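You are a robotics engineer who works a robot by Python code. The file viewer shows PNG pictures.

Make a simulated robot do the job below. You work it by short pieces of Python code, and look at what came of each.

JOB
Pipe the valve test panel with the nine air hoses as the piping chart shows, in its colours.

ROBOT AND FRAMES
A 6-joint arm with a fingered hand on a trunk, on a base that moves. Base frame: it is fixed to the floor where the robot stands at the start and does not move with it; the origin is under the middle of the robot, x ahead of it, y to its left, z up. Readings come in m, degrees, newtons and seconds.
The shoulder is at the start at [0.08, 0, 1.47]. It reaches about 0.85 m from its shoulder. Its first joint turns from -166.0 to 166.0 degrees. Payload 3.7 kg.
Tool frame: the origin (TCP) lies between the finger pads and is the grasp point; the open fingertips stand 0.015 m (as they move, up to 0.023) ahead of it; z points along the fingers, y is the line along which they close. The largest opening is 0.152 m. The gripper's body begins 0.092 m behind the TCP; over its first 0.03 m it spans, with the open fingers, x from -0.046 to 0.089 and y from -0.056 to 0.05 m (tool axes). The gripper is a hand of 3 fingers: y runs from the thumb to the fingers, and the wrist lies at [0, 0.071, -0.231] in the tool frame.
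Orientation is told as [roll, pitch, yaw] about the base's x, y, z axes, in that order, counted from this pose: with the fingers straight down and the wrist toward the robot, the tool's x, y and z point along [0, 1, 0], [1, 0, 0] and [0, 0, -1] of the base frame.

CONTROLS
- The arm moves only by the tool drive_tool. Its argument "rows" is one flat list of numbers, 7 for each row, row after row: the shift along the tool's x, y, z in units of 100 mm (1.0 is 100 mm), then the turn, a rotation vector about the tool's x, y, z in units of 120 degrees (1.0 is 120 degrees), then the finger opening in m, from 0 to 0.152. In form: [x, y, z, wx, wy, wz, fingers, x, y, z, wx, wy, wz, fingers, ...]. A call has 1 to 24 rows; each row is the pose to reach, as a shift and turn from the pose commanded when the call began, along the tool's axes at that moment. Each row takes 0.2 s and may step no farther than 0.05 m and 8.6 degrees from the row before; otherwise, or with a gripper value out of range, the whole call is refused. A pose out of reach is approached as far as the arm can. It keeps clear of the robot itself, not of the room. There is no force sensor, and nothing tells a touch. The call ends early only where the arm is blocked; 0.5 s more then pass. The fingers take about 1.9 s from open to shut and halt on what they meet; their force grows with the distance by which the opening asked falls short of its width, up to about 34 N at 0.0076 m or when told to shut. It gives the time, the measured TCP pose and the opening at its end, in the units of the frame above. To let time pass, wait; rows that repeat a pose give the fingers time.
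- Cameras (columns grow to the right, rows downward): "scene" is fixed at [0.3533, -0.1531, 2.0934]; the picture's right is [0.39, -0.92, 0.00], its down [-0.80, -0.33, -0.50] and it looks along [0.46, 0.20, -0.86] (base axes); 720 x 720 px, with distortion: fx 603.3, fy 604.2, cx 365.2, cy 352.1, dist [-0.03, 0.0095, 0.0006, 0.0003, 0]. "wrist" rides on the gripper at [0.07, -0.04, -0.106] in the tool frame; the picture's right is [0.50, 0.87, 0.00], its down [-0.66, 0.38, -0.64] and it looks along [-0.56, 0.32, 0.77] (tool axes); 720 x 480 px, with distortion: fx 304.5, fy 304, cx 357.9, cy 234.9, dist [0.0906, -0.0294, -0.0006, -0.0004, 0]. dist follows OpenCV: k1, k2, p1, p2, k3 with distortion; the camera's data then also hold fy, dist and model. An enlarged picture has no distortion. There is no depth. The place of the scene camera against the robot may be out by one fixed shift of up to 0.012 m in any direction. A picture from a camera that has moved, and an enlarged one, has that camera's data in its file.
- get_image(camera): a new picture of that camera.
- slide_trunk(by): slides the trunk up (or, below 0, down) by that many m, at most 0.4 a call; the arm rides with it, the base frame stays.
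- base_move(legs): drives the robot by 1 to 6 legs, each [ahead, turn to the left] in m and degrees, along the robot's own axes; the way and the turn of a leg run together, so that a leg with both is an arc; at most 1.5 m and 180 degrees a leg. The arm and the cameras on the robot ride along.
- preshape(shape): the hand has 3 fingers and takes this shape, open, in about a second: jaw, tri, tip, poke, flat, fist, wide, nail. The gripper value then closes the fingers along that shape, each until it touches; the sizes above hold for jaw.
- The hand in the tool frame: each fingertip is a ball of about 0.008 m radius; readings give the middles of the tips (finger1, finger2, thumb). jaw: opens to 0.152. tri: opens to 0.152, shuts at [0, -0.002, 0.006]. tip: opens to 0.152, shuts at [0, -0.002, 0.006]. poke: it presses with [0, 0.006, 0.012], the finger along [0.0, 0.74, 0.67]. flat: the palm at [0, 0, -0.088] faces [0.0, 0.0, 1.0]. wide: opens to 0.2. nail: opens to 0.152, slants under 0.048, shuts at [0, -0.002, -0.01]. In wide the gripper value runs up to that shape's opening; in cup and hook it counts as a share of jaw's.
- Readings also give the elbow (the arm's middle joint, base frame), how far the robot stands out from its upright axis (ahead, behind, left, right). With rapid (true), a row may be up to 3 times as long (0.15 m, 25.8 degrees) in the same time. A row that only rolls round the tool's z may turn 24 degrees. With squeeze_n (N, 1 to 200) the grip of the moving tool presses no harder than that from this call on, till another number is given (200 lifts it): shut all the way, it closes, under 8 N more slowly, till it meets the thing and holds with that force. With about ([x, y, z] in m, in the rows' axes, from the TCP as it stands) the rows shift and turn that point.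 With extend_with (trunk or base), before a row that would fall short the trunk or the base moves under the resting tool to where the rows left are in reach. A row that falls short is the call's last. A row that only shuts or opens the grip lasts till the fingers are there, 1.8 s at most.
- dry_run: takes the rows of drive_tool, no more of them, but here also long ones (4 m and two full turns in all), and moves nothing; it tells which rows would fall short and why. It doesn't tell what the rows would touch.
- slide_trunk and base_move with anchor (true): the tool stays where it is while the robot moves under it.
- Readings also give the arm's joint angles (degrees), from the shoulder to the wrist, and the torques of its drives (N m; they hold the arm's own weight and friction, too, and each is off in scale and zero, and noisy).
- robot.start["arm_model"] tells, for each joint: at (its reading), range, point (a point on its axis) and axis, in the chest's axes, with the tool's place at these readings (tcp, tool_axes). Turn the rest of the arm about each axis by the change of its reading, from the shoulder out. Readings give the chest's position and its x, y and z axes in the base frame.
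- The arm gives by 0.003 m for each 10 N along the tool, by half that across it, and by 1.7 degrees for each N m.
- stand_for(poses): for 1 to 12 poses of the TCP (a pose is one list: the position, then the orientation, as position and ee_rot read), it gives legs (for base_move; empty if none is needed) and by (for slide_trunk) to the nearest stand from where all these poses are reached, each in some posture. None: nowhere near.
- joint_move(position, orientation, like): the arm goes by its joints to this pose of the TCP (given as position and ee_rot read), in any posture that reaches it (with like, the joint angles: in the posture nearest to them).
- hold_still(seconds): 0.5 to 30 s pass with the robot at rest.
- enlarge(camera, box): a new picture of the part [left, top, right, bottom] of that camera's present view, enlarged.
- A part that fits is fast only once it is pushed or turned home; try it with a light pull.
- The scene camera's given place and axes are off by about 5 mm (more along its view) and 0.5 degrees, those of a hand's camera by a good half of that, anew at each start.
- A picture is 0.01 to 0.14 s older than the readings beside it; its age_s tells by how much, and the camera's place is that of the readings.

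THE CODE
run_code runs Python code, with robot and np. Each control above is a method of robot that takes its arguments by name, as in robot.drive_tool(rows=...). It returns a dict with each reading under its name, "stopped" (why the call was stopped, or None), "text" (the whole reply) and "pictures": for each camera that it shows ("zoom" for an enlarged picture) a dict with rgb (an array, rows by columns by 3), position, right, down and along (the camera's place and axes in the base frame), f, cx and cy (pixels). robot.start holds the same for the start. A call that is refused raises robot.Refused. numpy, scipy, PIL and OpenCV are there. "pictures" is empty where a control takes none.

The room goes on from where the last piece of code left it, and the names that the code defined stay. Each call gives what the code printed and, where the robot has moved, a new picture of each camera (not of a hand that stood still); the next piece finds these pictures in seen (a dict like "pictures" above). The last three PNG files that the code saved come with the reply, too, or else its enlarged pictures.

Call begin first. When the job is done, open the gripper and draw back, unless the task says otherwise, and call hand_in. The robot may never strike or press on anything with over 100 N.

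Request:
begin()

```text
The code runs in /workdir/runs/start0.
clock: 0.0
position: [0.3299, 0.0012, 0.7978]
ee_rot: [0.1, 0.1, 0.0]
grip_width: 0.1519
shape: jaw
fingertips: [[0.0734, 0.0422, 0.0062], [-0.0734, 0.0419, 0.0069], [0.0004, -0.0842, 0.006]]
joint angles: [0.0, 7.5, 0.0, 66.0, 0.0, -113.5, 0.0]
joint torques: [0.15, 6.97, -0.29, 3.35, 0.04, -0.7, -0.02]
elbow: [0.162, 0.0009, 1.1373]
trunk travel left (down, up): [-0.831, 0.009]
robot x, y, heading: [0.0004, 0.0012, 0.1]
stands out: [0.451, 0.268, 0.304, 0.304]
chest position: [-0.0006, -0.0, 1.4708]
chest axes: [[1.0, 0.0, 0.0], [0.0, 1.0, 0.0], [0.0, 0.0, 1.0]]
at 0 s; pictures: scene, wrist
```

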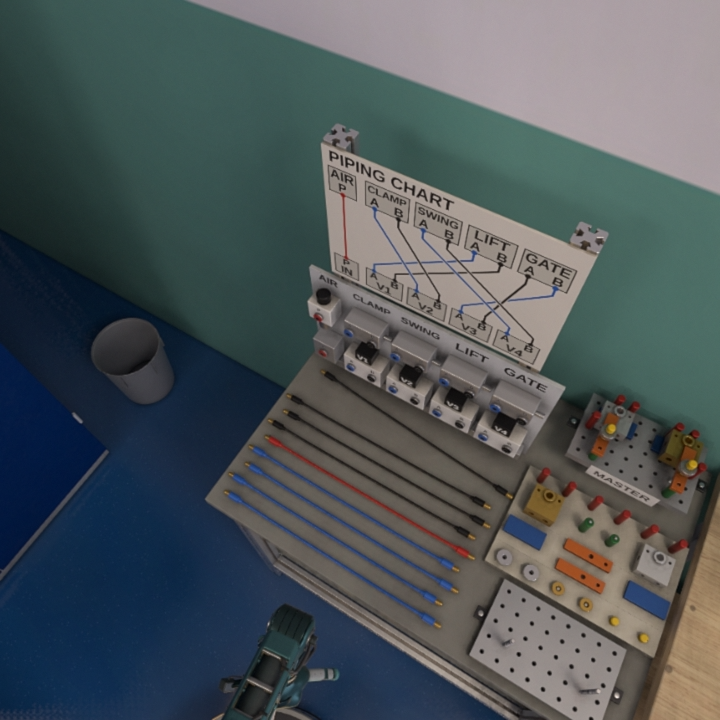

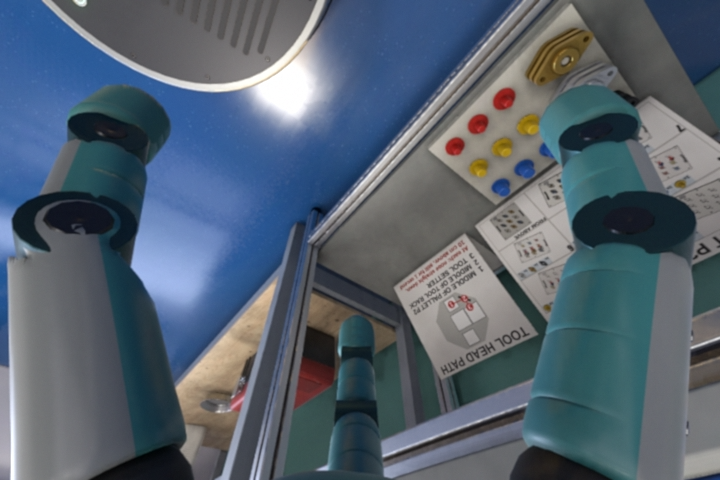

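```python
print(robot.start.keys())
print(robot.start['arm_model'])
for k,v in robot.start['pictures'].items():
    print(k,{a:b for a,b in v.items() if a!='rgb'})
from PIL import Image
def save(p,name): Image.fromarray(p['rgb']).save(name)
r=robot.enlarge(camera='scene',box=[310,130,610,390]); save(r['pictures']['zoom'],'chart.png'); print({a:b for a,b in r['pictures']['zoom'].items() if a!='rgb'})
r=robot.enlarge(camera='scene',box=[295,250,575,480]); save(r['pictures']['zoom'],'panel.png')
r=robot.enlarge(camera='scene',box=[200,340,540,660]); save(r['pictures']['zoom'],'hoses.png')
print(r['text'])
```

```text
dict_keys(['stopped', 'text', 'clock', 'position', 'ee_rot', 'grip_width', 'shape', 'fingertips', 'joint angles', 'joint torques', 'elbow', 'trunk travel left (down, up)', 'robot x, y, heading', 'stands out', 'chest position', 'chest axes', 'pictures', 'arm_model'])
{'at': [0.01, 7.51, 0.0, 66.04, 0.01, -113.55, 0.03], 'range': [[-164.0, 164.0], [-66.0, 124.0], [0.0, 0.0], [2.0, 147.0], [-164.0, 164.0], [-115.0, 55.0], [-172.0, 172.0]], 'point': [[0.08, 0.0, 0.0983], [0.08, 0.0, 0.0001], [0.0934, 0.0, -0.1015], [0.1594, 0.0, -0.3337], [0.2298, 0.0, -0.3911], [0.4004, 0.0, -0.4415], [0.3554, 0.0, -0.4951]], 'axis': [[0.0, 0.0, -1.0], [-0.0001, -1.0, 0.0], [0.0, 0.0, 0.0], [-0.0001, -1.0, 0.0], [0.9591, -0.0001, -0.2832], [-0.0001, -1.0, -0.0001], [-0.6428, 0.0002, -0.7661]], 'slides': [False, False, False, False, False, False, False], 'tcp': [0.3297, 0.0, -0.672], 'tool_axes': [[0.0005, 1.0, -0.0002], [1.0, -0.0005, 0.0], [0.0, -0.0002, -1.0]]}
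scene {'position': array([ 0.3533, -0.1531,  2.0934]), 'right': array([ 0.3871, -0.922 ,  0.    ]), 'down': array([-0.7962, -0.3343, -0.5042]), 'along': array([ 0.4649,  0.1952, -0.8636]), 'f': 603.3, 'cx': 365.2, 'cy': 352.1, 'fy': 604.2, 'dist': array([-0.03  ,  0.0095,  0.0006,  0.0003,  0.    ]), 'model': 'radial', 'age_s': 0.084}
wrist {'position': array([0.2893, 0.0701, 0.9033]), 'right': array([ 8.661e-01,  4.999e-01, -1.000e-04]), 'down': array([ 0.3825, -0.6625,  0.644 ]), 'along': array([ 0.322 , -0.5578, -0.765 ]), 'f': 304.5, 'cx': 357.9, 'cy': 234.9, 'fy': 304.0, 'dist': array([ 0.0906, -0.0294, -0.0006, -0.0004,  0.    ]), 'model': 'radial', 'age_s': 0.044}
{'position': array([ 0.3533, -0.1531,  2.0934]), 'right': array([ 0.3871, -0.922 ,  0.    ]), 'down': array([-0.7962, -0.3343, -0.5042]), 'along': array([ 0.4649,  0.1952, -0.8636]), 'f': 1436.8, 'cx': 132.2, 'cy': 581.2, 'age_s': 0.084}
2.10 times; it has an f, cx and cy of its own
at 0 s; pictures: chart.png, panel.png, hoses.png
```

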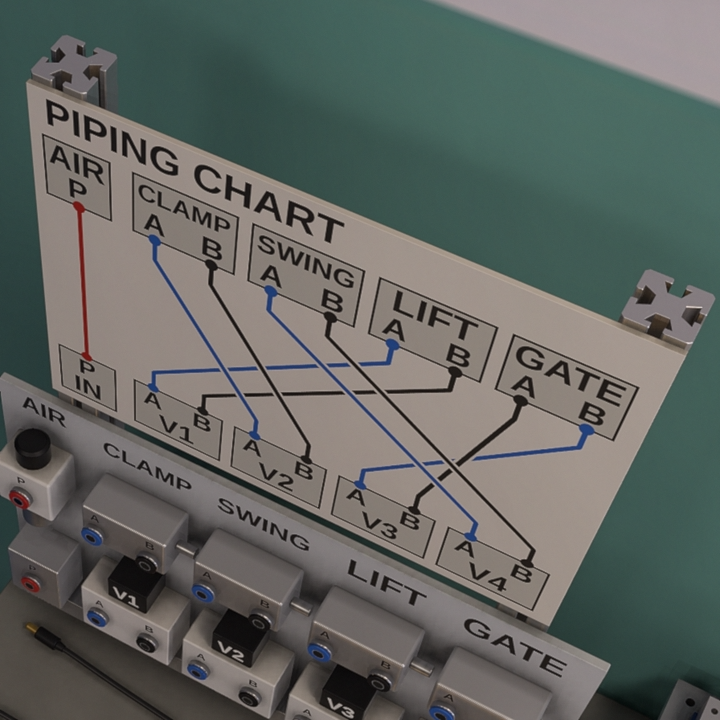

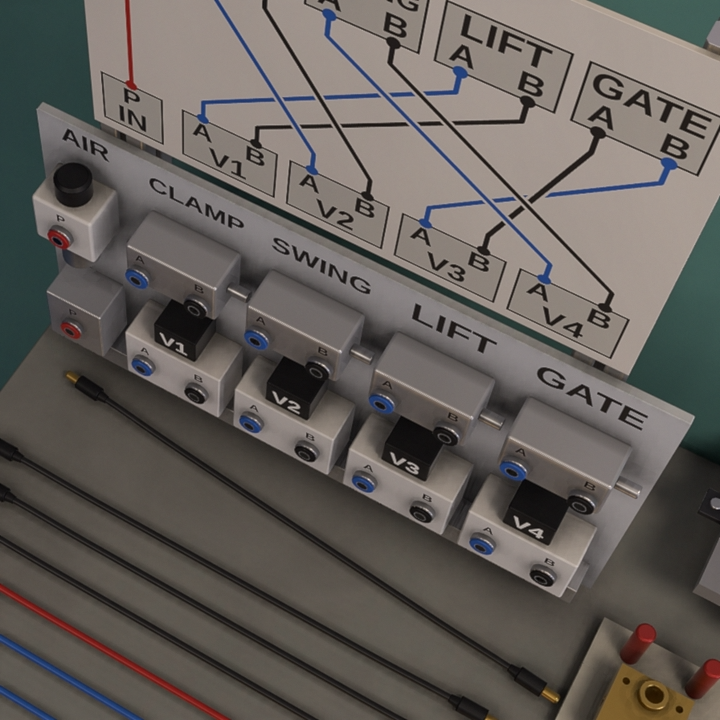

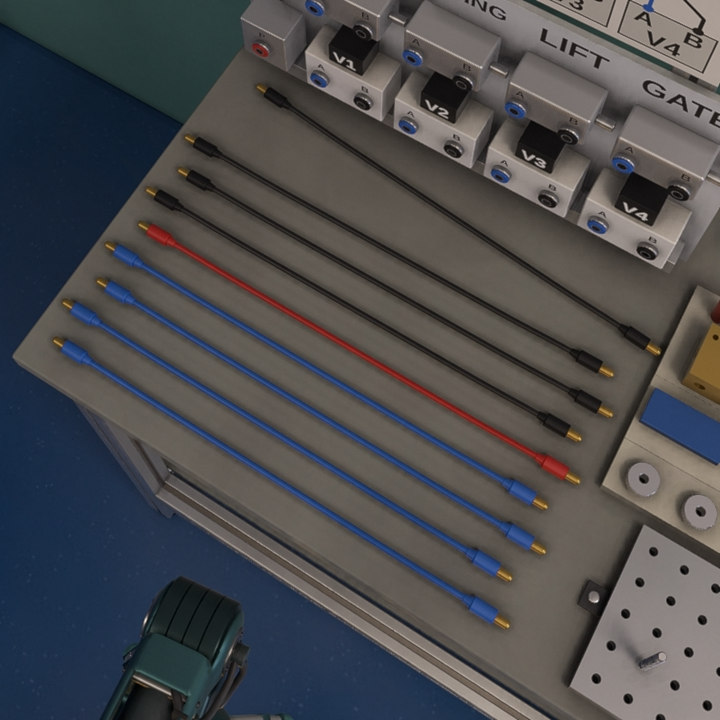

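```python
r=robot.enlarge(camera='scene',box=[300,270,420,390]); save(r['pictures']['zoom'],'a.png')
r=robot.enlarge(camera='scene',box=[420,350,550,480]); save(r['pictures']['zoom'],'b.png')
r=robot.enlarge(camera='scene',box=[405,515,525,635]); save(r['pictures']['zoom'],'c.png')
```

```text
at 0 s; pictures: a.png, b.png, c.png
```

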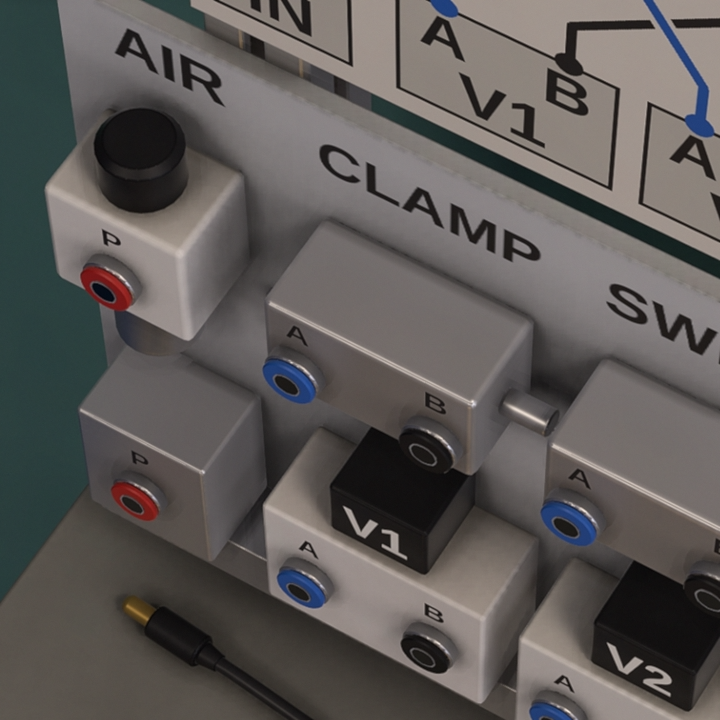

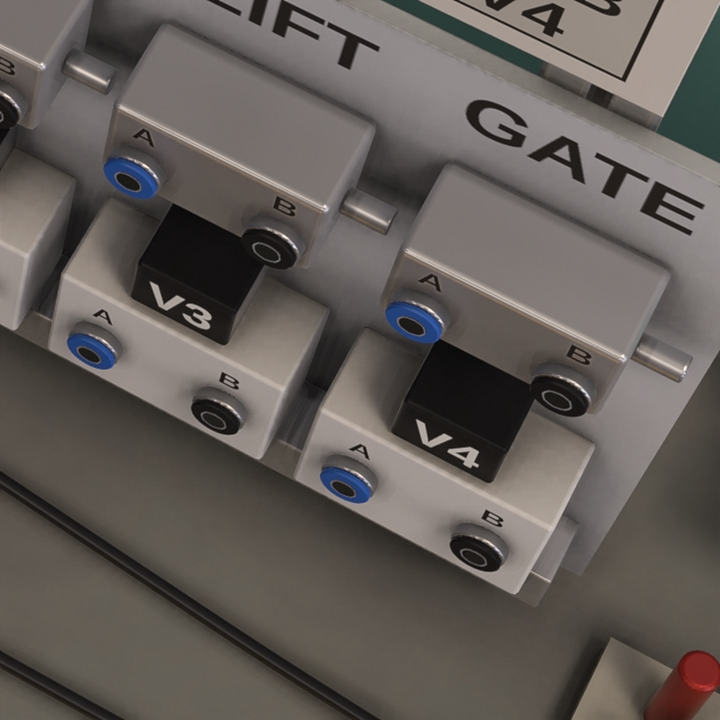

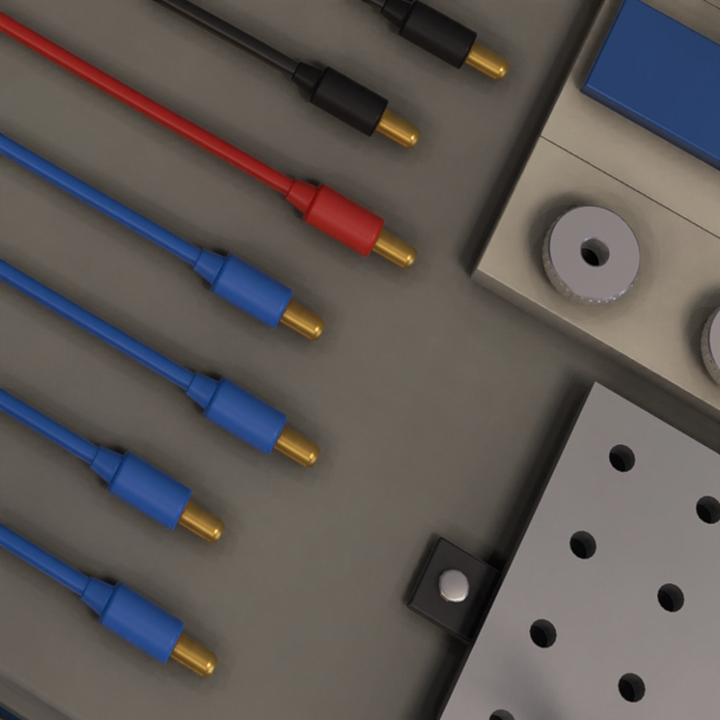

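```python
lib = r'''
import numpy as np, cv2
from scipy.spatial.transform import Rotation as Rot
from scipy.optimize import least_squares
from PIL import Image
np.set_printoptions(precision=4,suppress=True,linewidth=160)
R0=np.array([[0,1,0],[1,0,0],[0,0,-1.]]).T
def rpy2R(e): return Rot.from_euler('xyz',e,degrees=True).as_matrix()@R0
def R2rpy(R): return Rot.from_matrix(R@R0.T).as_euler('xyz',degrees=True)
def unit(v): v=np.array(v,float); return v/np.linalg.norm(v)
def rot(ax,deg): return Rot.from_rotvec(unit(ax)*np.radians(deg)).as_matrix()
def camR(p):
    M=np.array([p['right'],p['down'],p['along']],float).T
    U,S,Vt=np.linalg.svd(M); return U@Vt
def camK(p):
    return np.array([[p['f'],0,p['cx']],[0,p.get('fy',p['f']),p['cy']],[0,0,1.]]), np.array(p.get('dist',np.zeros(5)),float)
def ray(p,uv):
    K,d=camK(p)
    n=cv2.undistortPointsIter(np.array([[uv]],float),K,d,None,None,(3,50,1e-9))[0,0]
    return np.array(p['position'],float), unit(camR(p)@np.array([n[0],n[1],1.]))
def proj(p,X):
    K,d=camK(p); X=np.atleast_2d(np.array(X,float))
    Xc=(X-p['position'])@camR(p)
    uv=cv2.projectPoints(Xc,np.zeros(3),np.zeros(3),K,d)[0][:,0]
    return uv if len(uv)>1 else uv[0]
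def onplane(p,uv,n,c):
    o,d=ray(p,uv); n=np.array(n,float); return o+d*(c-o@n)/(d@n)
def onz(p,uv,z): return onplane(p,uv,[0,0,1],z)
def tri(obs):
    A=np.zeros((3,3)); b=np.zeros(3); rs=[ray(p,uv) for p,uv in obs]
    for o,d in rs:
        M=np.eye(3)-np.outer(d,d); A+=M; b+=M@o
    X=np.linalg.solve(A,b)
    return X,np.array([np.linalg.norm(np.cross(X-o,d)) for o,d in rs])
def save(p,name): Image.fromarray(p['rgb'] if isinstance(p,dict) else p).save(name)
'''
open('lib.py','w').write(lib); exec(lib)
S0=robot.start['pictures']['scene']; W0=robot.start['pictures']['wrist']
for z in (0.75,0.85,0.95):
    print(z,[onz(S0,uv,z) for uv in [(207,498),(560,715),(313,360),(225,493),(440,627),(322,371),(513,497)]])
print(tri([(S0,(207,498))]*1+[(W0,(700,440))]))
```

```text
0.75 [array([0.5851, 0.3333, 0.75  ]), array([ 0.4771, -0.5077,  0.75  ]), array([1.0032, 0.2647, 0.75  ]), array([0.6113, 0.3013, 0.75  ]), array([ 0.5361, -0.2423,  0.75  ]), array([0.9831, 0.23  , 0.75  ]), array([ 0.856 , -0.3055,  0.75  ])]
0.85 [array([0.5679, 0.2971, 0.85  ]), array([ 0.4679, -0.4813,  0.85  ]), array([0.9549, 0.2336, 0.85  ]), array([0.592 , 0.2675, 0.85  ]), array([ 0.5225, -0.2356,  0.85  ]), array([0.9362, 0.2015, 0.85  ]), array([ 0.8186, -0.2942,  0.85  ])]
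0.95 [array([0.5506, 0.2609, 0.95  ]), array([ 0.4587, -0.4549,  0.95  ]), array([0.9065, 0.2025, 0.95  ]), array([0.5728, 0.2336, 0.95  ]), array([ 0.5089, -0.229 ,  0.95  ]), array([0.8894, 0.173 , 0.95  ]), array([ 0.7812, -0.2828,  0.95  ])]
(array([0.4998, 0.1379, 0.9147]), array([0.1367, 0.1367]))
at 0 s; pictures: none, as the robot has not moved
```

```python
lib2 = r'''
class St: pass
st=St()
def upd(r,keepcmd=False):
    st.r=r; st.p=np.array(r['position'],float); st.R=rpy2R(r['ee_rot']); st.w=r['grip_width']; st.q=np.array(r['joint angles'],float)
    if not keepcmd: st.cp=st.p.copy(); st.cR=st.R.copy()
    return r
def brief(r=None):
    r=r or st.r
    print('t',r['clock'],'p',np.array(r['position']),'rpy',r['ee_rot'],'w',r['grip_width'],'q',r['joint angles'],'stop',r['stopped'])
def mkrows(wps,p0,R0_,g0,step=0.045,astep=8.0):
    out=[]; p=p0; R=R0_; g=g0
    for (p1,R1,g1) in wps:
        p1=p if p1 is None else np.array(p1,float); R1=R if R1 is None else R1; g1=g if g1 is None else g1
        rv=Rot.from_matrix(R.T@R1).as_rotvec()
        n=max(1,int(np.ceil(max(np.linalg.norm(p1-p)/step,np.degrees(np.linalg.norm(rv))/astep)-1e-9)))
        for i in range(1,n+1):
            s=i/n; out.append((p+(p1-p)*s,R@Rot.from_rotvec(rv*s).as_matrix(),g1))
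        p,R,g=p1,R1,g1
    return out
def relrows(poses):
    rows=[]
    for p,R,g in poses:
        rows+=list(st.cR.T@(p-st.cp)/0.1)+list(np.degrees(Rot.from_matrix(st.cR.T@R).as_rotvec())/120)+[float(g)]
    return [float(x) for x in rows]
def path(wps,step=0.045,astep=8.0,quiet=False,**kw):
    poses=mkrows(wps,st.cp,st.cR,st.g,step,astep)
    for i in range(0,len(poses),24):
        ch=poses[i:i+24]
        r=robot.drive_tool(rows=relrows(ch),**kw)
        st.g=ch[-1][2]
        upd(r,True)
        err=np.linalg.norm(st.p-ch[-1][0]); aerr=np.degrees(Rot.from_matrix(st.R.T@ch[-1][1]).magnitude())
        if r['stopped'] or 'short' in r['text']:
            print('!!',r['stopped'],r['text'][:600]); upd(r); st.ok=False; return r
        st.cp,st.cR=ch[-1][0].copy(),ch[-1][1].copy()
    st.ok=True
    if not quiet: brief(); print('  err',(st.p-st.cp)*1000,'mm',round(aerr,2),'deg')
    return r
def go(p=None,R=None,g=None,**kw): return path([(p,R,g)],**kw)
def grip(g,**kw): return path([(None,None,g)],**kw)
def img(c): return robot.get_image(camera=c)['pictures'][c]
def zoom(c,box,name=None):
    p=robot.enlarge(camera=c,box=[int(round(b)) for b in box])['pictures']['zoom']
    if name: save(p,name)
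    return p
def zoomat(c,X,half,name=None,P=None):
    P=P or img(c); u,v=proj(P,X); H,W=P['rgb'].shape[:2]
    hw=half*W/H
    u=np.clip(u,hw,W-hw); v=np.clip(v,half,H-half)
    return zoom(c,[u-hw,v-half,u+hw,v+half],name)
'''
open('lib2.py','w').write(lib2); exec(lib2)
upd(robot.start); st.g=0.152
for sh in ['jaw','tri','tip','nail']:
    r=robot.preshape(shape=sh); upd(r,True); st.g=0.152
    print(sh,r['grip_width'],r['fingertips'])
    for g in (0.048,0.025,0.013,0.0):
        r=grip(g,quiet=True); print('  ',g,r['grip_width'],r['fingertips'],r['clock'])
        if g==0.013: save(img('wrist'),sh+'.png')
print(r['text'])
```

```text
jaw 0.1519 [[0.0734, 0.0422, 0.0062], [-0.0734, 0.0419, 0.0069], [0.0004, -0.0842, 0.006]]
   0.048 0.0449 [[0.0226, 0.0128, 0.005], [-0.0227, 0.0133, 0.0041], [0.0, -0.0303, 0.0053]] 3.4
   0.025 0.0235 [[0.0097, 0.0052, 0.003], [-0.01, 0.0057, 0.0021], [-0.0008, -0.0139, 0.0033]] 4.7
   0.013 0.0146 [[0.007, 0.0041, 0.0022], [-0.0069, 0.0044, 0.0021], [0.0, -0.0095, 0.003]] 5.6
   0.0 0.0 [[0.0058, 0.0024, 0.0064], [-0.0061, 0.0028, 0.0062], [-0.0001, -0.0068, 0.0057]] 6.7
tri 0.141 [[0.0646, 0.0372, 0.0113], [-0.0656, 0.0369, 0.0101], [0.0005, -0.0814, 0.0075]]
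   0.048 0.0464 [[0.026, 0.0151, 0.0056], [-0.0264, 0.0153, 0.0061], [0.0003, -0.0332, 0.0066]] 9.9
   0.025 0.0247 [[0.0153, 0.0088, 0.0051], [-0.0156, 0.009, 0.0046], [-0.0004, -0.0176, 0.0054]] 11.4
   0.013 0.0133 [[0.0106, 0.0065, 0.0047], [-0.0105, 0.006, 0.0049], [-0.0003, -0.0145, 0.0046]] 12.7
   0.0 0.0003 [[0.0065, 0.0027, 0.007], [-0.005, 0.0031, 0.0068], [0.0, -0.0064, 0.0061]] 13.8
tip 0.1386 [[0.0672, 0.039, 0.0078], [-0.0671, 0.0386, 0.0081], [0.0005, -0.0771, 0.0096]]
   0.048 0.0472 [[0.0277, 0.016, 0.0069], [-0.0271, 0.0162, 0.0059], [0.0004, -0.0327, 0.0064]] 17.0
   0.025 0.0234 [[0.0158, 0.0096, 0.0068], [-0.0161, 0.009, 0.0063], [0.0003, -0.0208, 0.0056]] 18.2
   0.013 0.0132 [[0.0075, 0.0043, 0.0033], [-0.0074, 0.0036, 0.0026], [-0.0004, -0.0085, 0.0039]] 19.1
   0.0 0.0 [[0.0048, 0.003, 0.0064], [-0.0043, 0.0028, 0.0062], [-0.0001, -0.0058, 0.0058]] 20.2
nail 0.1446 [[0.0686, 0.0391, 0.0084], [-0.068, 0.0387, 0.0095], [0.0002, -0.0821, 0.0083]]
   0.048 0.0484 [[0.0264, 0.016, -0.0096], [-0.0269, 0.0165, -0.0095], [0.0001, -0.0318, -0.0097]] 23.7
   0.025 0.0214 [[0.0146, 0.0089, -0.0112], [-0.0145, 0.0093, -0.0114], [-0.0001, -0.0191, -0.0105]] 25.2
   0.013 0.0121 [[0.0077, 0.0048, -0.013], [-0.0076, 0.0053, -0.0124], [0.0006, -0.0128, -0.0122]] 26.2
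   0.0 0.0 [[0.0064, 0.0028, -0.0099], [-0.0061, 0.0027, -0.01], [-0.0001, -0.0057, -0.0094]] 27.3
clock: 27.3
position: [0.33, 0.0011, 0.7978]
ee_rot: [0.1, 0.1, 0.0]
grip_width: 0.0
shape: nail
fingertips: [[0.0064, 0.0028, -0.0099], [-0.0061, 0.0027, -0.01], [-0.0001, -0.0057, -0.0094]]
joint angles: [0.0, 7.5, 0.0, 66.0, 0.0, -113.5, 0.0]
joint torques: [0.19, 6.94, -0.15, 3.46, 0.04, -0.69, -0.03]
elbow: [0.162, 0.0009, 1.1373]
joints allow a turn about the tool's z of: [170.0, -170.0]
trunk travel left (down, up): [-0.831, 0.009]
robot x, y, heading: [0.0004, 0.0012, 0.1]
stands out: [0.451, 0.268, 0.304, 0.304]
chest position: [-0.0006, -0.0, 1.4708]
chest axes: [[1.0, 0.0, 0.0], [0.0, 1.0, 0.0], [0.0, 0.0, 1.0]]
at 27 s; pictures: scene, wrist, tri.png, tip.png, nail.png
```

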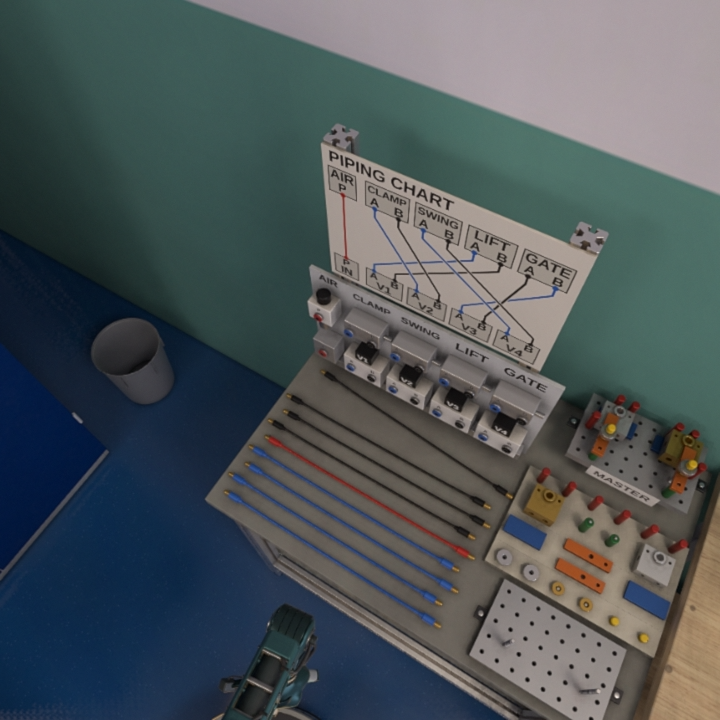

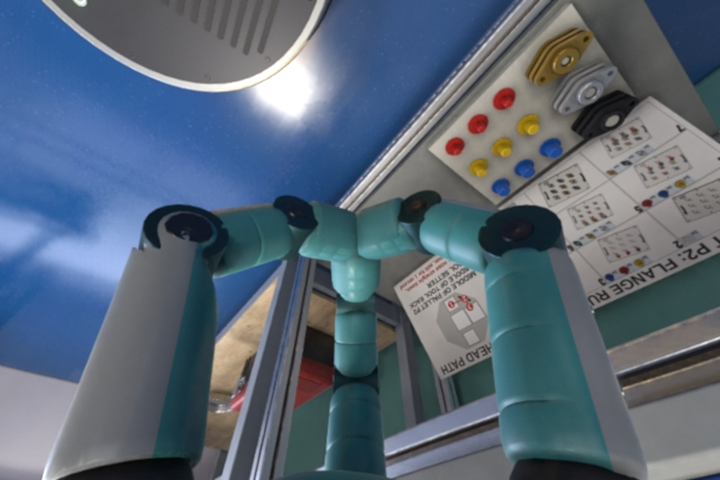

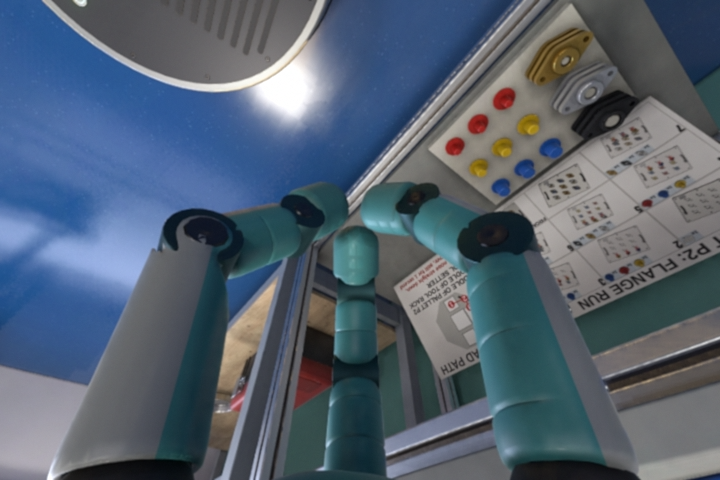

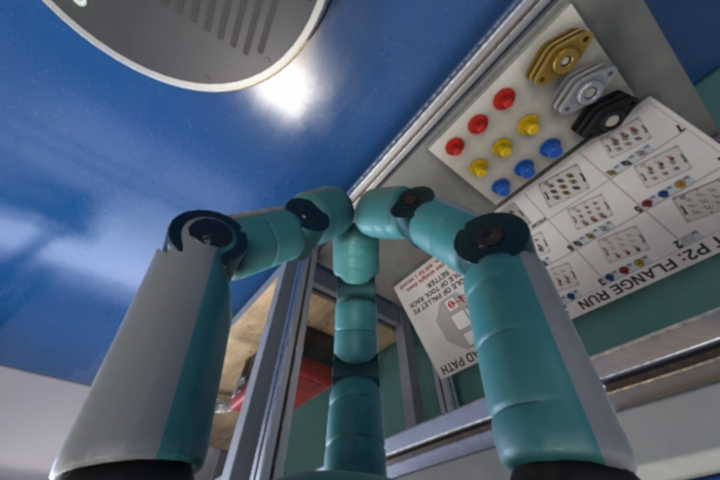

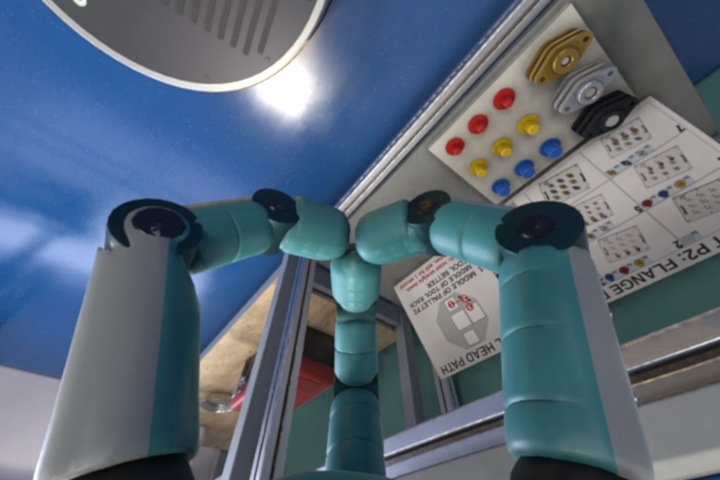

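```python
lib3 = r'''
AM=robot.start['arm_model']
J=[0,1,3,4,5,6]
AT=np.array(AM['at']); RNG=np.array(AM['range']); PT=np.array(AM['point']); AX=np.array(AM['axis'])
TC0=np.array(AM['tcp']); TR0=np.array(AM['tool_axes']).T
U,S_,Vt=np.linalg.svd(TR0); TR0=U@Vt
def fk(q,full=False):
    R=np.eye(3); t=np.zeros(3); pts=[]
    for j in J:
        pts.append(R@PT[j]+t)
        Rj=Rot.from_rotvec(unit(AX[j])*np.radians(q[j]-AT[j])).as_matrix()
        t=R@(PT[j]-Rj@PT[j])+t; R=R@Rj
    if full: return R@TC0+t,R@TR0,np.array(pts)
    return R@TC0+t,R@TR0
def chest():
    return np.array(st.r['chest position'],float), np.array(st.r['chest axes'],float).T
def ik(p,R,q0=None,ch=None):
    cp,cR=ch or chest(); pl=cR.T@(np.array(p)-cp); Rl=cR.T@R
    q0=np.array(st.q if q0 is None else q0,float)
    def f(x):
        q=np.zeros(7); q[J]=x; a,b=fk(q)
        return np.r_[(a-pl)*10,Rot.from_matrix(b@Rl.T).as_rotvec()]
    s=least_squares(f,np.clip(q0[J],RNG[J,0]+.01,RNG[J,1]-.01),bounds=(RNG[J,0],RNG[J,1]),x_scale=57,max_nfev=60)
    q=np.zeros(7); q[J]=s.x
    return q,np.linalg.norm(s.fun)
'''
open('lib3.py','w').write(lib3); exec(lib3)
print(fk(st.q,True))
r=robot.preshape(shape='jaw'); upd(r,True); st.g=0.152
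for p,e in [([0.33,0,1.0],[0,0,0]),([0.33,0,1.1],[0,0,0]),([0.33,0,1.1],[0,-30,0]),([0.4,0,1.1],[0,-45,0]),([0.55,0,1.1],[0,-45,0]),([0.6,0,1.05],[0,-45,0]),([0.7,0,1.1],[0,-60,0]),([0.6,0,0.9],[0,0,0])]:
    print(p,e,ik(p,rpy2R(e)))
save(img('wrist'),'a.png')
```

```text
(array([ 0.3295,  0.0001, -0.6722]), array([[-0.0001,  1.    ,  0.    ],
       [ 1.    ,  0.0001, -0.    ],
       [-0.    ,  0.    , -1.    ]]), array([[ 0.08  ,  0.    ,  0.0983],
       [ 0.08  ,  0.    ,  0.0001],
       [ 0.1593,  0.    , -0.3337],
       [ 0.2297,  0.    , -0.3912],
       [ 0.4002,  0.0001, -0.4417],
       [ 0.3552,  0.    , -0.4953]]))
[0.33, 0, 1.0] [0, 0, 0] (array([   0.0156,  -21.7392,    0.    ,  134.2946,    0.0001, -115.    ,   -0.0097]), np.float64(0.6790069600019095))
[0.33, 0, 1.1] [0, 0, 0] (array([   0.0236,  -23.5142,    0.    ,  147.    ,    0.0083, -115.    ,   -0.0134]), np.float64(0.9706511422886577))
[0.33, 0, 1.1] [0, -30, 0] (array([  15.0887,  -22.8178,    0.    ,  147.    ,   11.2713, -115.    ,  -12.8182]), np.float64(0.5617743732933216))
[0.4, 0, 1.1] [0, -45, 0] (array([   0.0171,  -14.7356,    0.    ,  146.512 ,    0.0065, -115.    ,   -0.0078]), np.float64(0.21276055862363757))
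[0.55, 0, 1.1] [0, -45, 0] (array([   0.0117,   11.197 ,    0.    ,  118.9553,    0.0057, -115.    ,   -0.0036]), np.float64(0.18465066373071207))
[0.6, 0, 1.05] [0, -45, 0] (array([   0.0103,   22.1625,    0.    ,   96.5626,    0.0041, -113.7251,   -0.0033]), np.float64(1.1303805254608357e-15))
[0.7, 0, 1.1] [0, -60, 0] (array([  0.0096,  30.8124,   0.    ,  84.6444,   0.0049, -95.4568,  -0.002 ]), np.float64(3.511820921149888e-15))
[0.6, 0, 0.9] [0, 0, 0] (array([  0.0084,  52.0185,   0.    ,  13.5175,   0.0007, -89.668 ,   0.0011]), np.float64(0.3076233813086095))
at 28 s; pictures: scene, wrist, a.png
```

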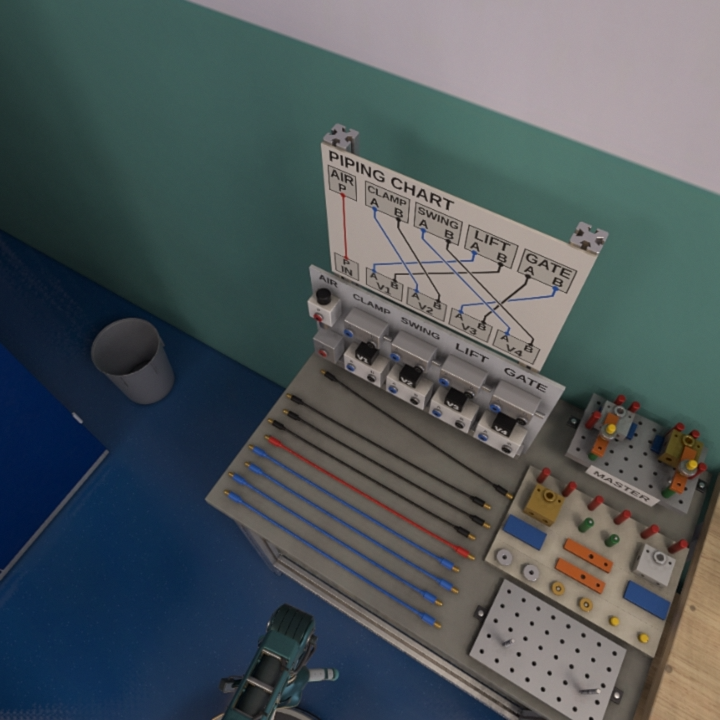

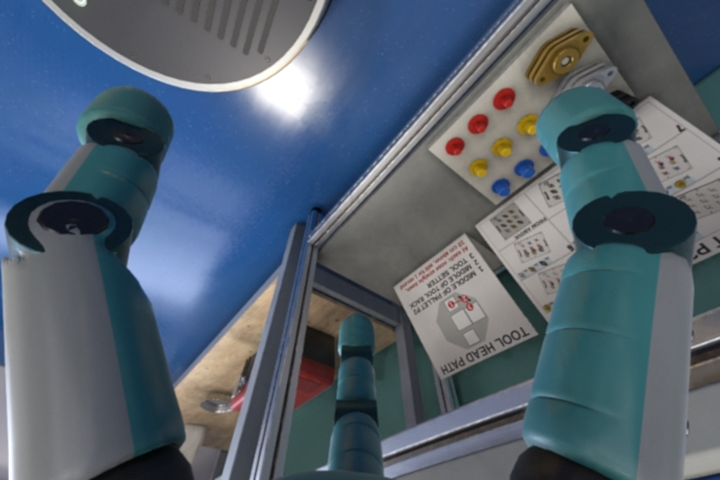

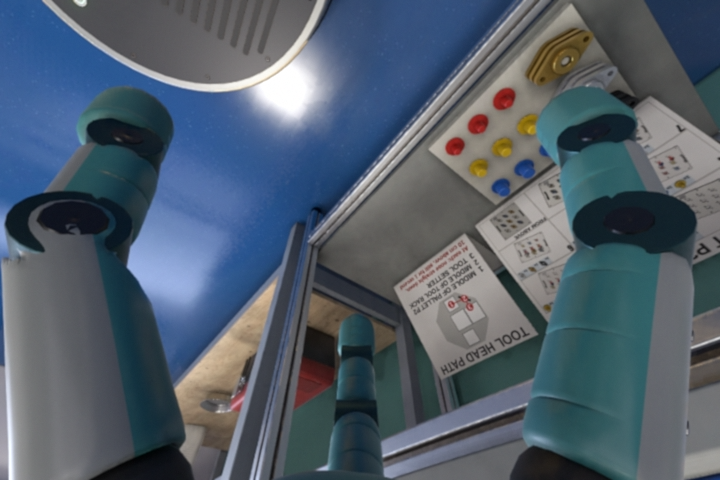

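View /workdir/runs/start0/jaw.png

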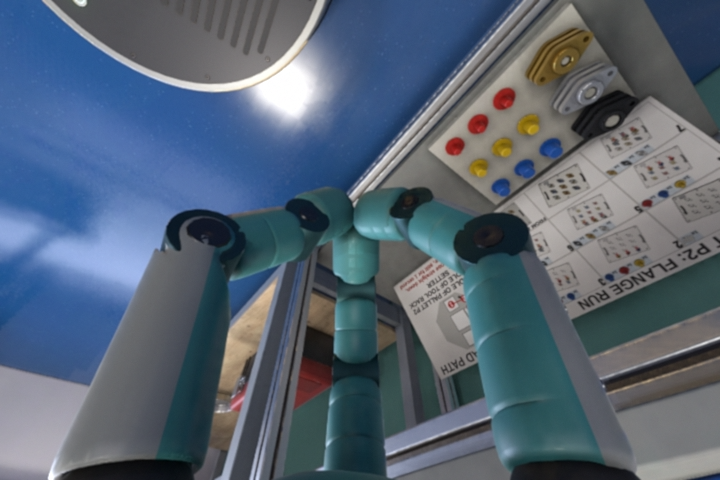

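```python
def fkb(q,full=False):
    cp,cR=chest(); o=fk(q,full)
    return (cp+cR@o[0],cR@o[1])+((o[2]@cR.T+cp,) if full else ())
def jposes(qs,n=10):
    out=[];qa=st.q.copy()
    for qb in qs:
        qb=np.array(qb,float)
        for s in np.linspace(0,1,n+1)[1:]: out.append(fkb(qa+(qb-qa)*s))
        qa=qb
    return out
qs=[[0,-15,0,110,0,-112,0],[0,-12,0,135,0,-105,0]]
for p,R in jposes(qs,5): print(p,R2rpy(R), (p+R@[0,0.05,0.014]))
print(ik([0.48,0,1.12],rpy2R([0,-60,25]),qs[-1]))
```

```text
[0.3283 0.0001 0.8069] [-0.002  -4.52    0.0072] [0.3793 0.0001 0.7969]
[0.3267 0.0001 0.8192] [-0.0022 -9.14    0.0072] [0.3783 0.0001 0.8133]
[0.3237 0.0001 0.8356] [ -0.0024 -13.76     0.0073] [0.3756 0.0001 0.8339]
[0.3194 0.0001 0.8559] [ -0.0027 -18.38     0.0074] [0.3712 0.0001 0.8584]
[0.3137 0.     0.8801] [ -0.003  -23.       0.0075] [0.3652 0.0001 0.8868]
[0.3462 0.0001 0.9102] [ -0.0034 -30.       0.0078] [0.3965 0.0001 0.9231]
[0.3754 0.0001 0.9437] [ -0.0039 -37.       0.0083] [0.4238 0.0001 0.9626]
[0.4009 0.0001 0.9802] [ -0.0046 -44.       0.0088] [0.4466 0.0001 1.0049]
[0.4223 0.0001 1.0194] [ -0.0055 -51.       0.0096] [0.4647 0.0001 1.0494]
[0.4394 0.0001 1.0607] [ -0.0068 -58.       0.0108] [0.4777 0.0001 1.0957]
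(array([  15.8083,    0.7969,    0.    ,  133.3177,   15.1809, -115.    ,  -31.775 ]), np.float64(0.05359626519478675))
at 28 s; pictures: none, as the robot has not moved
```

```python
def jgo(qs,n=10,**kw): return path([(p,R,None) for p,R in jposes(qs,n)],**kw)
r=jgo(qs,6)
print(r['text'])
```

```text
t 31.4 p [ 0.4365 -0.0009  1.0599] rpy [-0.6, -58.2, 0.3] w 0.1512 q [-0.2, -12.5, 0.0, 135.3, -0.4, -104.7, 0.2] stop None
  err [-2.8587 -0.9601 -0.7842] mm 0.43 deg
clock: 31.4
position: [0.4365, -0.0009, 1.0599]
ee_rot: [-0.6, -58.2, 0.3]
grip_width: 0.1512
shape: jaw
fingertips: [[0.0724, 0.0418, 0.0059], [-0.0731, 0.0419, 0.0064], [0.0003, -0.0845, 0.0053]]
joint angles: [-0.2, -12.5, 0.0, 135.3, -0.4, -104.7, 0.2]
joint torques: [0.43, 2.84, -0.27, 4.22, 0.05, 0.44, -0.06]
elbow: [0.0416, -0.0023, 1.1297]
joints allow a turn about the tool's z of: [100.0, -100.0]
trunk travel left (down, up): [-0.831, 0.009]
robot x, y, heading: [0.0004, 0.0012, 0.1]
stands out: [0.478, 0.268, 0.304, 0.304]
chest position: [-0.0008, -0.0, 1.4708]
chest axes: [[1.0, 0.0, 0.0001], [0.0, 1.0, 0.0], [-0.0001, 0.0, 1.0]]
at 31 s; pictures: scene, wrist
```

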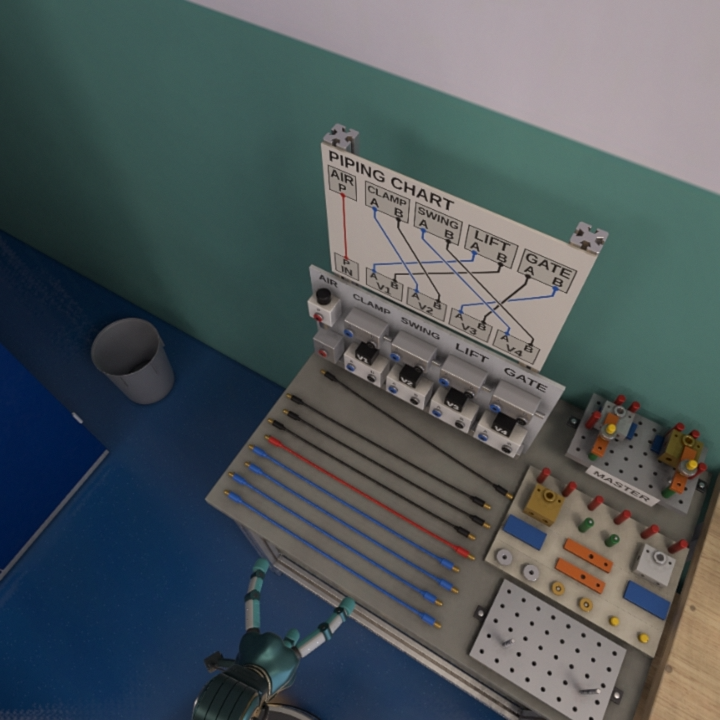

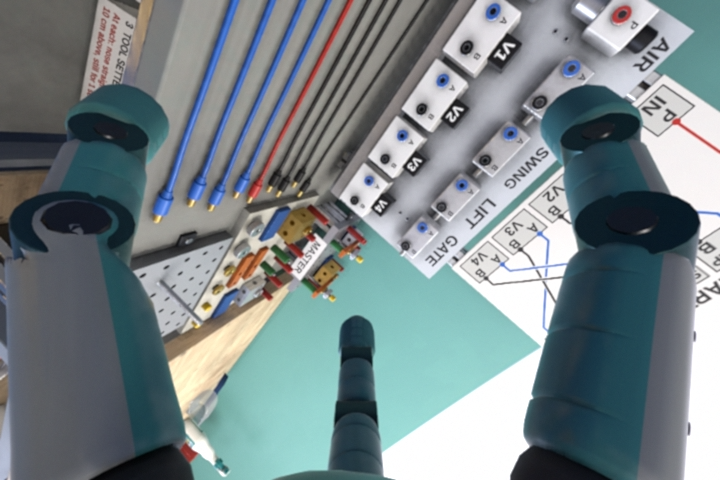

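```python
W1=img('wrist'); S1=img('scene')
Z1=zoom('wrist',[330,0,660,280],'a.png'); print(Z1['rgb'].shape,Z1['f'],Z1['cx'],Z1['cy'])
Z2=zoom('wrist',[140,120,320,240],'b.png')
Z3=zoom('scene',[180,550,370,720],'c.png')
X,e=tri([(S1,(439,626)),(W1,(157,219))]); print(X,e)
for a,b in [((319,319),(621,14)),((348,329),(571,68)),((350,367),(493,11)),((506,450),(356,198)),((395,356),(510,133))]:
    print(tri([(S1,a),(W1,b)]))
```

```text
(482, 720, 3) 542.4 130.0 401.8
[ 0.522  -0.2332  0.8566] [0.0006 0.0006]
(array([0.9305, 0.1921, 1.0854]), array([0.0025, 0.0025]))
(array([0.9307, 0.1252, 1.0867]), array([0.001, 0.001]))
(array([0.9244, 0.1233, 0.9447]), array([0.0007, 0.0007]))
(array([ 0.8729, -0.2415,  0.9445]), array([0.0029, 0.0029]))
(array([0.9096, 0.0183, 1.0864]), array([0., 0.]))
at 31 s; pictures: a.png, b.png, c.png
```

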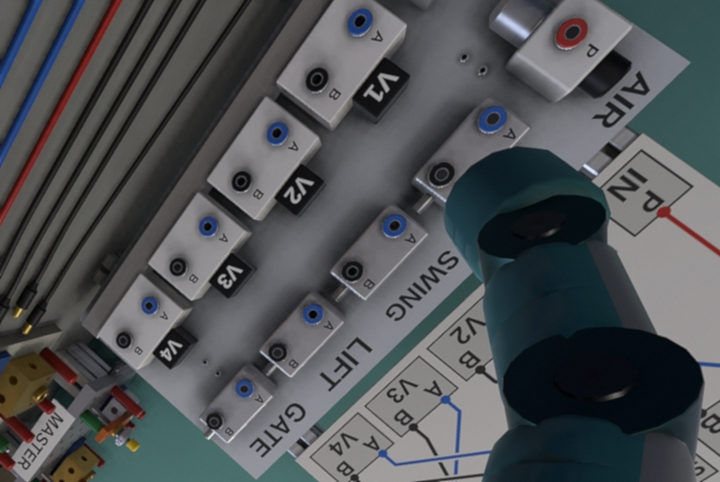

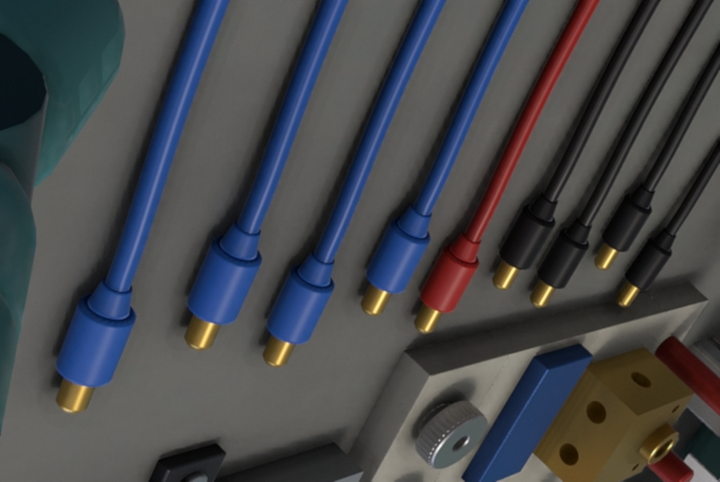

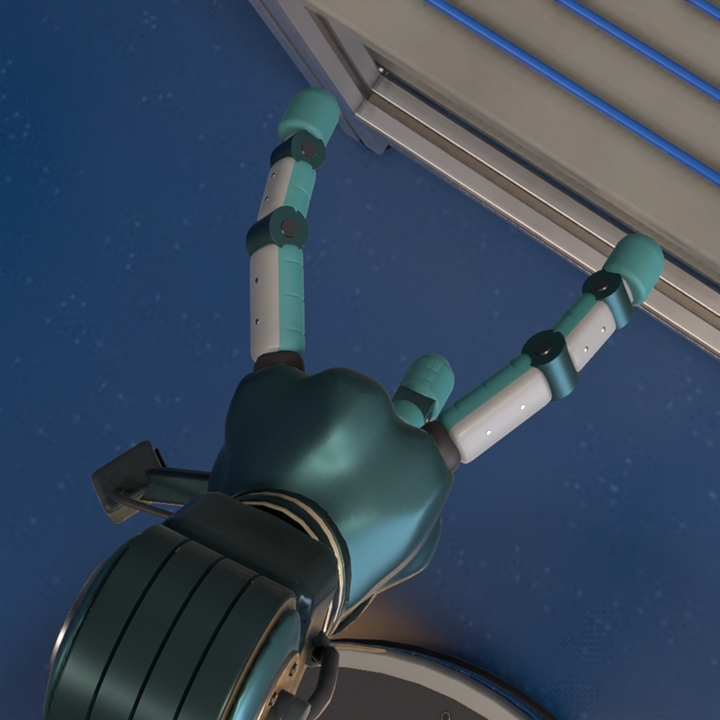

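```python
Zp=zoom('scene',[405,515,525,635])
def m(a,b,z=0.858): return np.linalg.norm(onz(Zp,a,z)-onz(Zp,b,z))*1000
print('body',m((112,600),(173,641)),'brass',m((175,642),(216,670)),'cone',m((87,587),(110,600)))
HP={}
for sh,g in [('jaw',0.035),('jaw',0.016),('tri',0.016)]:
    if st.r['shape']!=sh: upd(robot.preshape(shape=sh),True); st.g=0.152
    r=grip(g,quiet=True); print(sh,g,r['grip_width'],r['fingertips'])
    HP[sh,g]=(zoomat('scene',st.p-st.R[:,2]*0.04,60,f'{sh}{int(g*1000)}.png'),img('wrist'),st.p.copy(),st.R.copy(),r['fingertips'])
```

```text
body 22.240088266186337 brass 14.874255850025744 cone 8.110105194158466
jaw 0.035 0.0332 [[0.0156, 0.0089, 0.0035], [-0.016, 0.0087, 0.0047], [-0.0002, -0.0227, 0.0047]]
jaw 0.016 0.0152 [[0.0103, 0.0066, 0.0047], [-0.0098, 0.0064, 0.0054], [-0.0003, -0.0139, 0.0045]]
tri 0.016 0.016 [[0.0108, 0.0061, 0.005], [-0.0102, 0.0062, 0.0049], [-0.0004, -0.0161, 0.0047]]
at 39 s; pictures: scene, wrist, jaw35.png, jaw16.png, tri16.png
```

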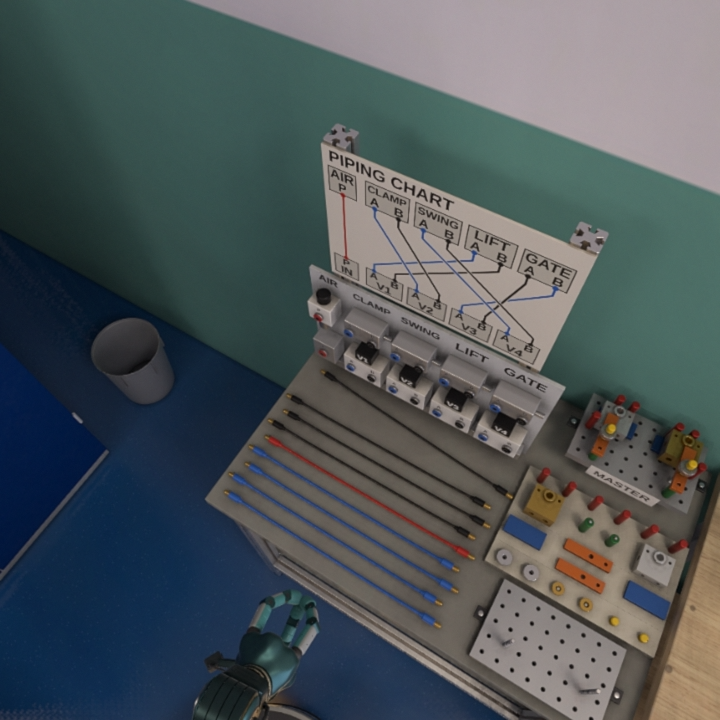

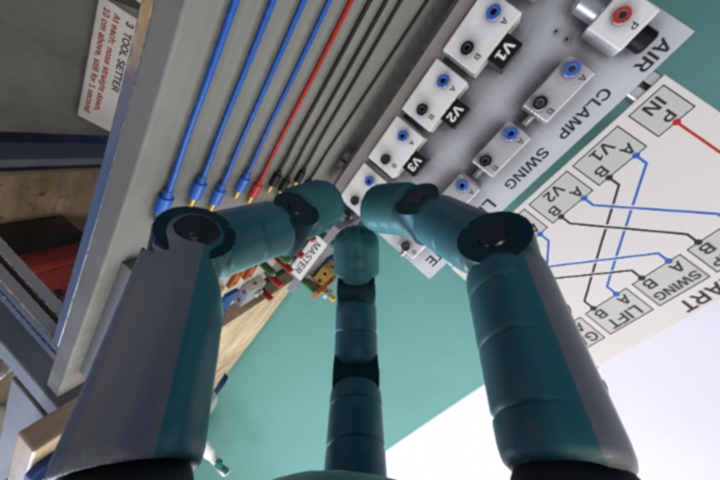

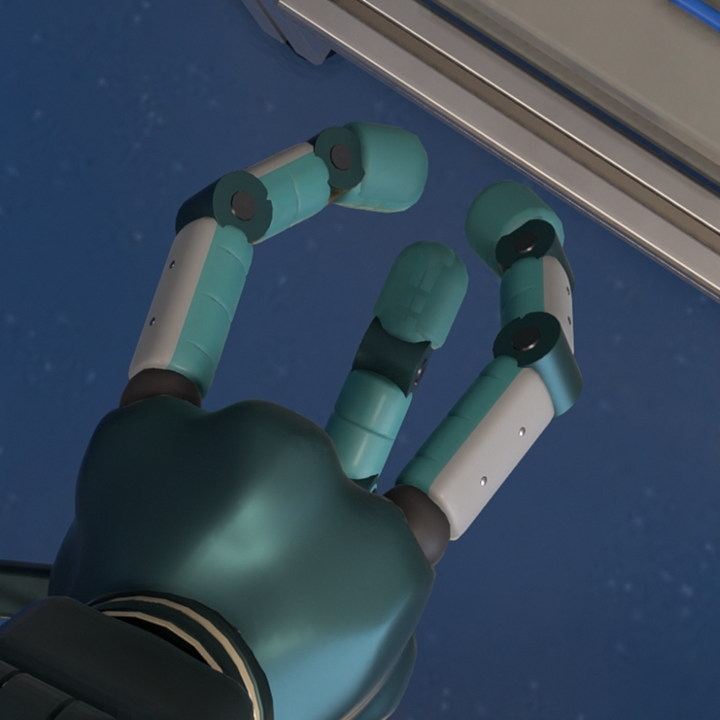

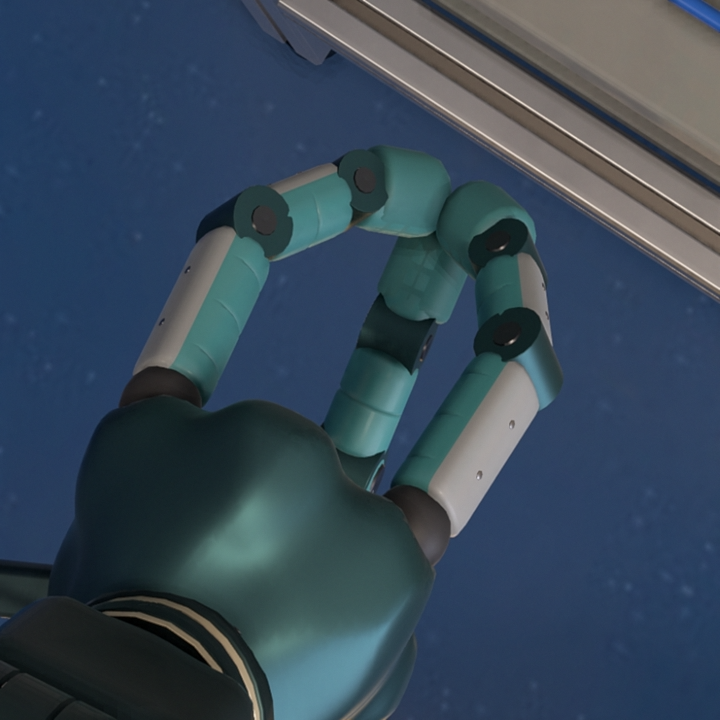

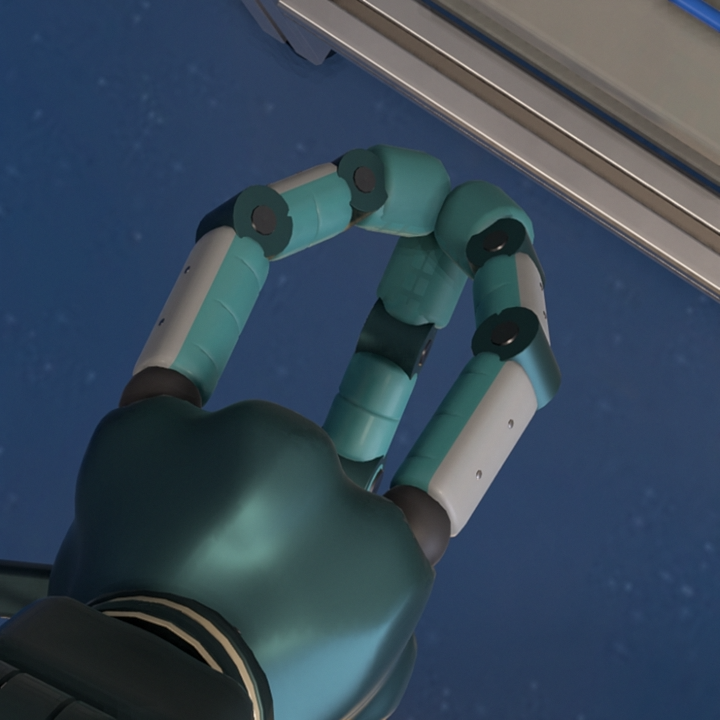

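```python
def toolcam(P,p,R):
    Q=dict(P); Q['position']=R.T@(P['position']-p)
    for k in ('right','down','along'): Q[k]=R.T@P[k]
    return Q
e1=np.array([0.866,0.5,0]); n1=np.array([-0.5,0.866,0]); e2=np.array([-0.866,0.5,0]); n2=np.array([0.5,0.866,0])
Zs,Ww,p_,R_,ft=HP['tri',0.016]
Zt=toolcam(Zs,p_,R_); Wt=toolcam(Ww,p_,R_)
print(Wt['position'],camR(Wt))
for nm,uv in [('mid',(263,220)),('dist',(365,180))]:
    X=onplane(Zt,uv,n1,0.010); print('f1 scene',nm,X@e1,X[2])
for nm,uv in [('mid',(506,334)),('dist',(497,242))]:
    X=onplane(Zt,uv,n2,0.010); print('f2 scene',nm,X@e2,X[2])
for h in (0.008,0.01):
  for nm,uv in [('mid',(491,238)),('dist',(414,198))]:
    X=onplane(Wt,uv,n1,-h); print('f1 wrist',h,nm,X@e1,X[2])
  for nm,uv in [('mid',(193,229)),('dist',(297,209))]:
    X=onplane(Wt,uv,[1,0,0],h); print('th wrist',h,nm,-X[1],X[2])
X=onplane(Zt,(163,398),n1,0.0); print('base',X@e1,X[2])
print(proj(Wt,ft),proj(Zt,ft))
Zw=zoom('wrist',[260,160,450,290],'a.png')
```

```text
[ 0.07   -0.0385 -0.1043] [[ 0.5001 -0.6634 -0.5566]
 [ 0.866   0.3844  0.3198]
 [ 0.0018 -0.6419  0.7668]]
f1 scene mid 0.04466502454729112 -0.03812040245618942
f1 scene dist 0.026410870658320998 -0.007704597955107806
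f2 scene mid 0.04753995359492605 -0.03906318566653322
f2 scene dist 0.030653824404278312 -0.009460646848801546
f1 wrist 0.008 mid 0.045005836479035694 -0.045298523541775514
f1 wrist 0.008 dist 0.02891512218498595 -0.014455278590592077
th wrist 0.008 mid 0.049623129724281595 -0.04472557684163687
th wrist 0.008 dist 0.026609377564857834 -0.019539775155151498
f1 wrist 0.01 mid 0.04488512592532463 -0.047256808259852234
f1 wrist 0.01 dist 0.029328042507711163 -0.017436445670176215
th wrist 0.01 mid 0.04926330040537256 -0.046649496953233824
th wrist 0.01 dist 0.026992175068131778 -0.02227641158267117
base 0.0395850769584839 -0.08706449887261725
[[379.3075 202.8427]
 [355.3047 235.4085]
 [321.179  200.3938]] [[401.1079 193.503 ]
 [470.7433 225.9562]
 [425.7158 264.1351]]
at 39 s; pictures: a.png
```

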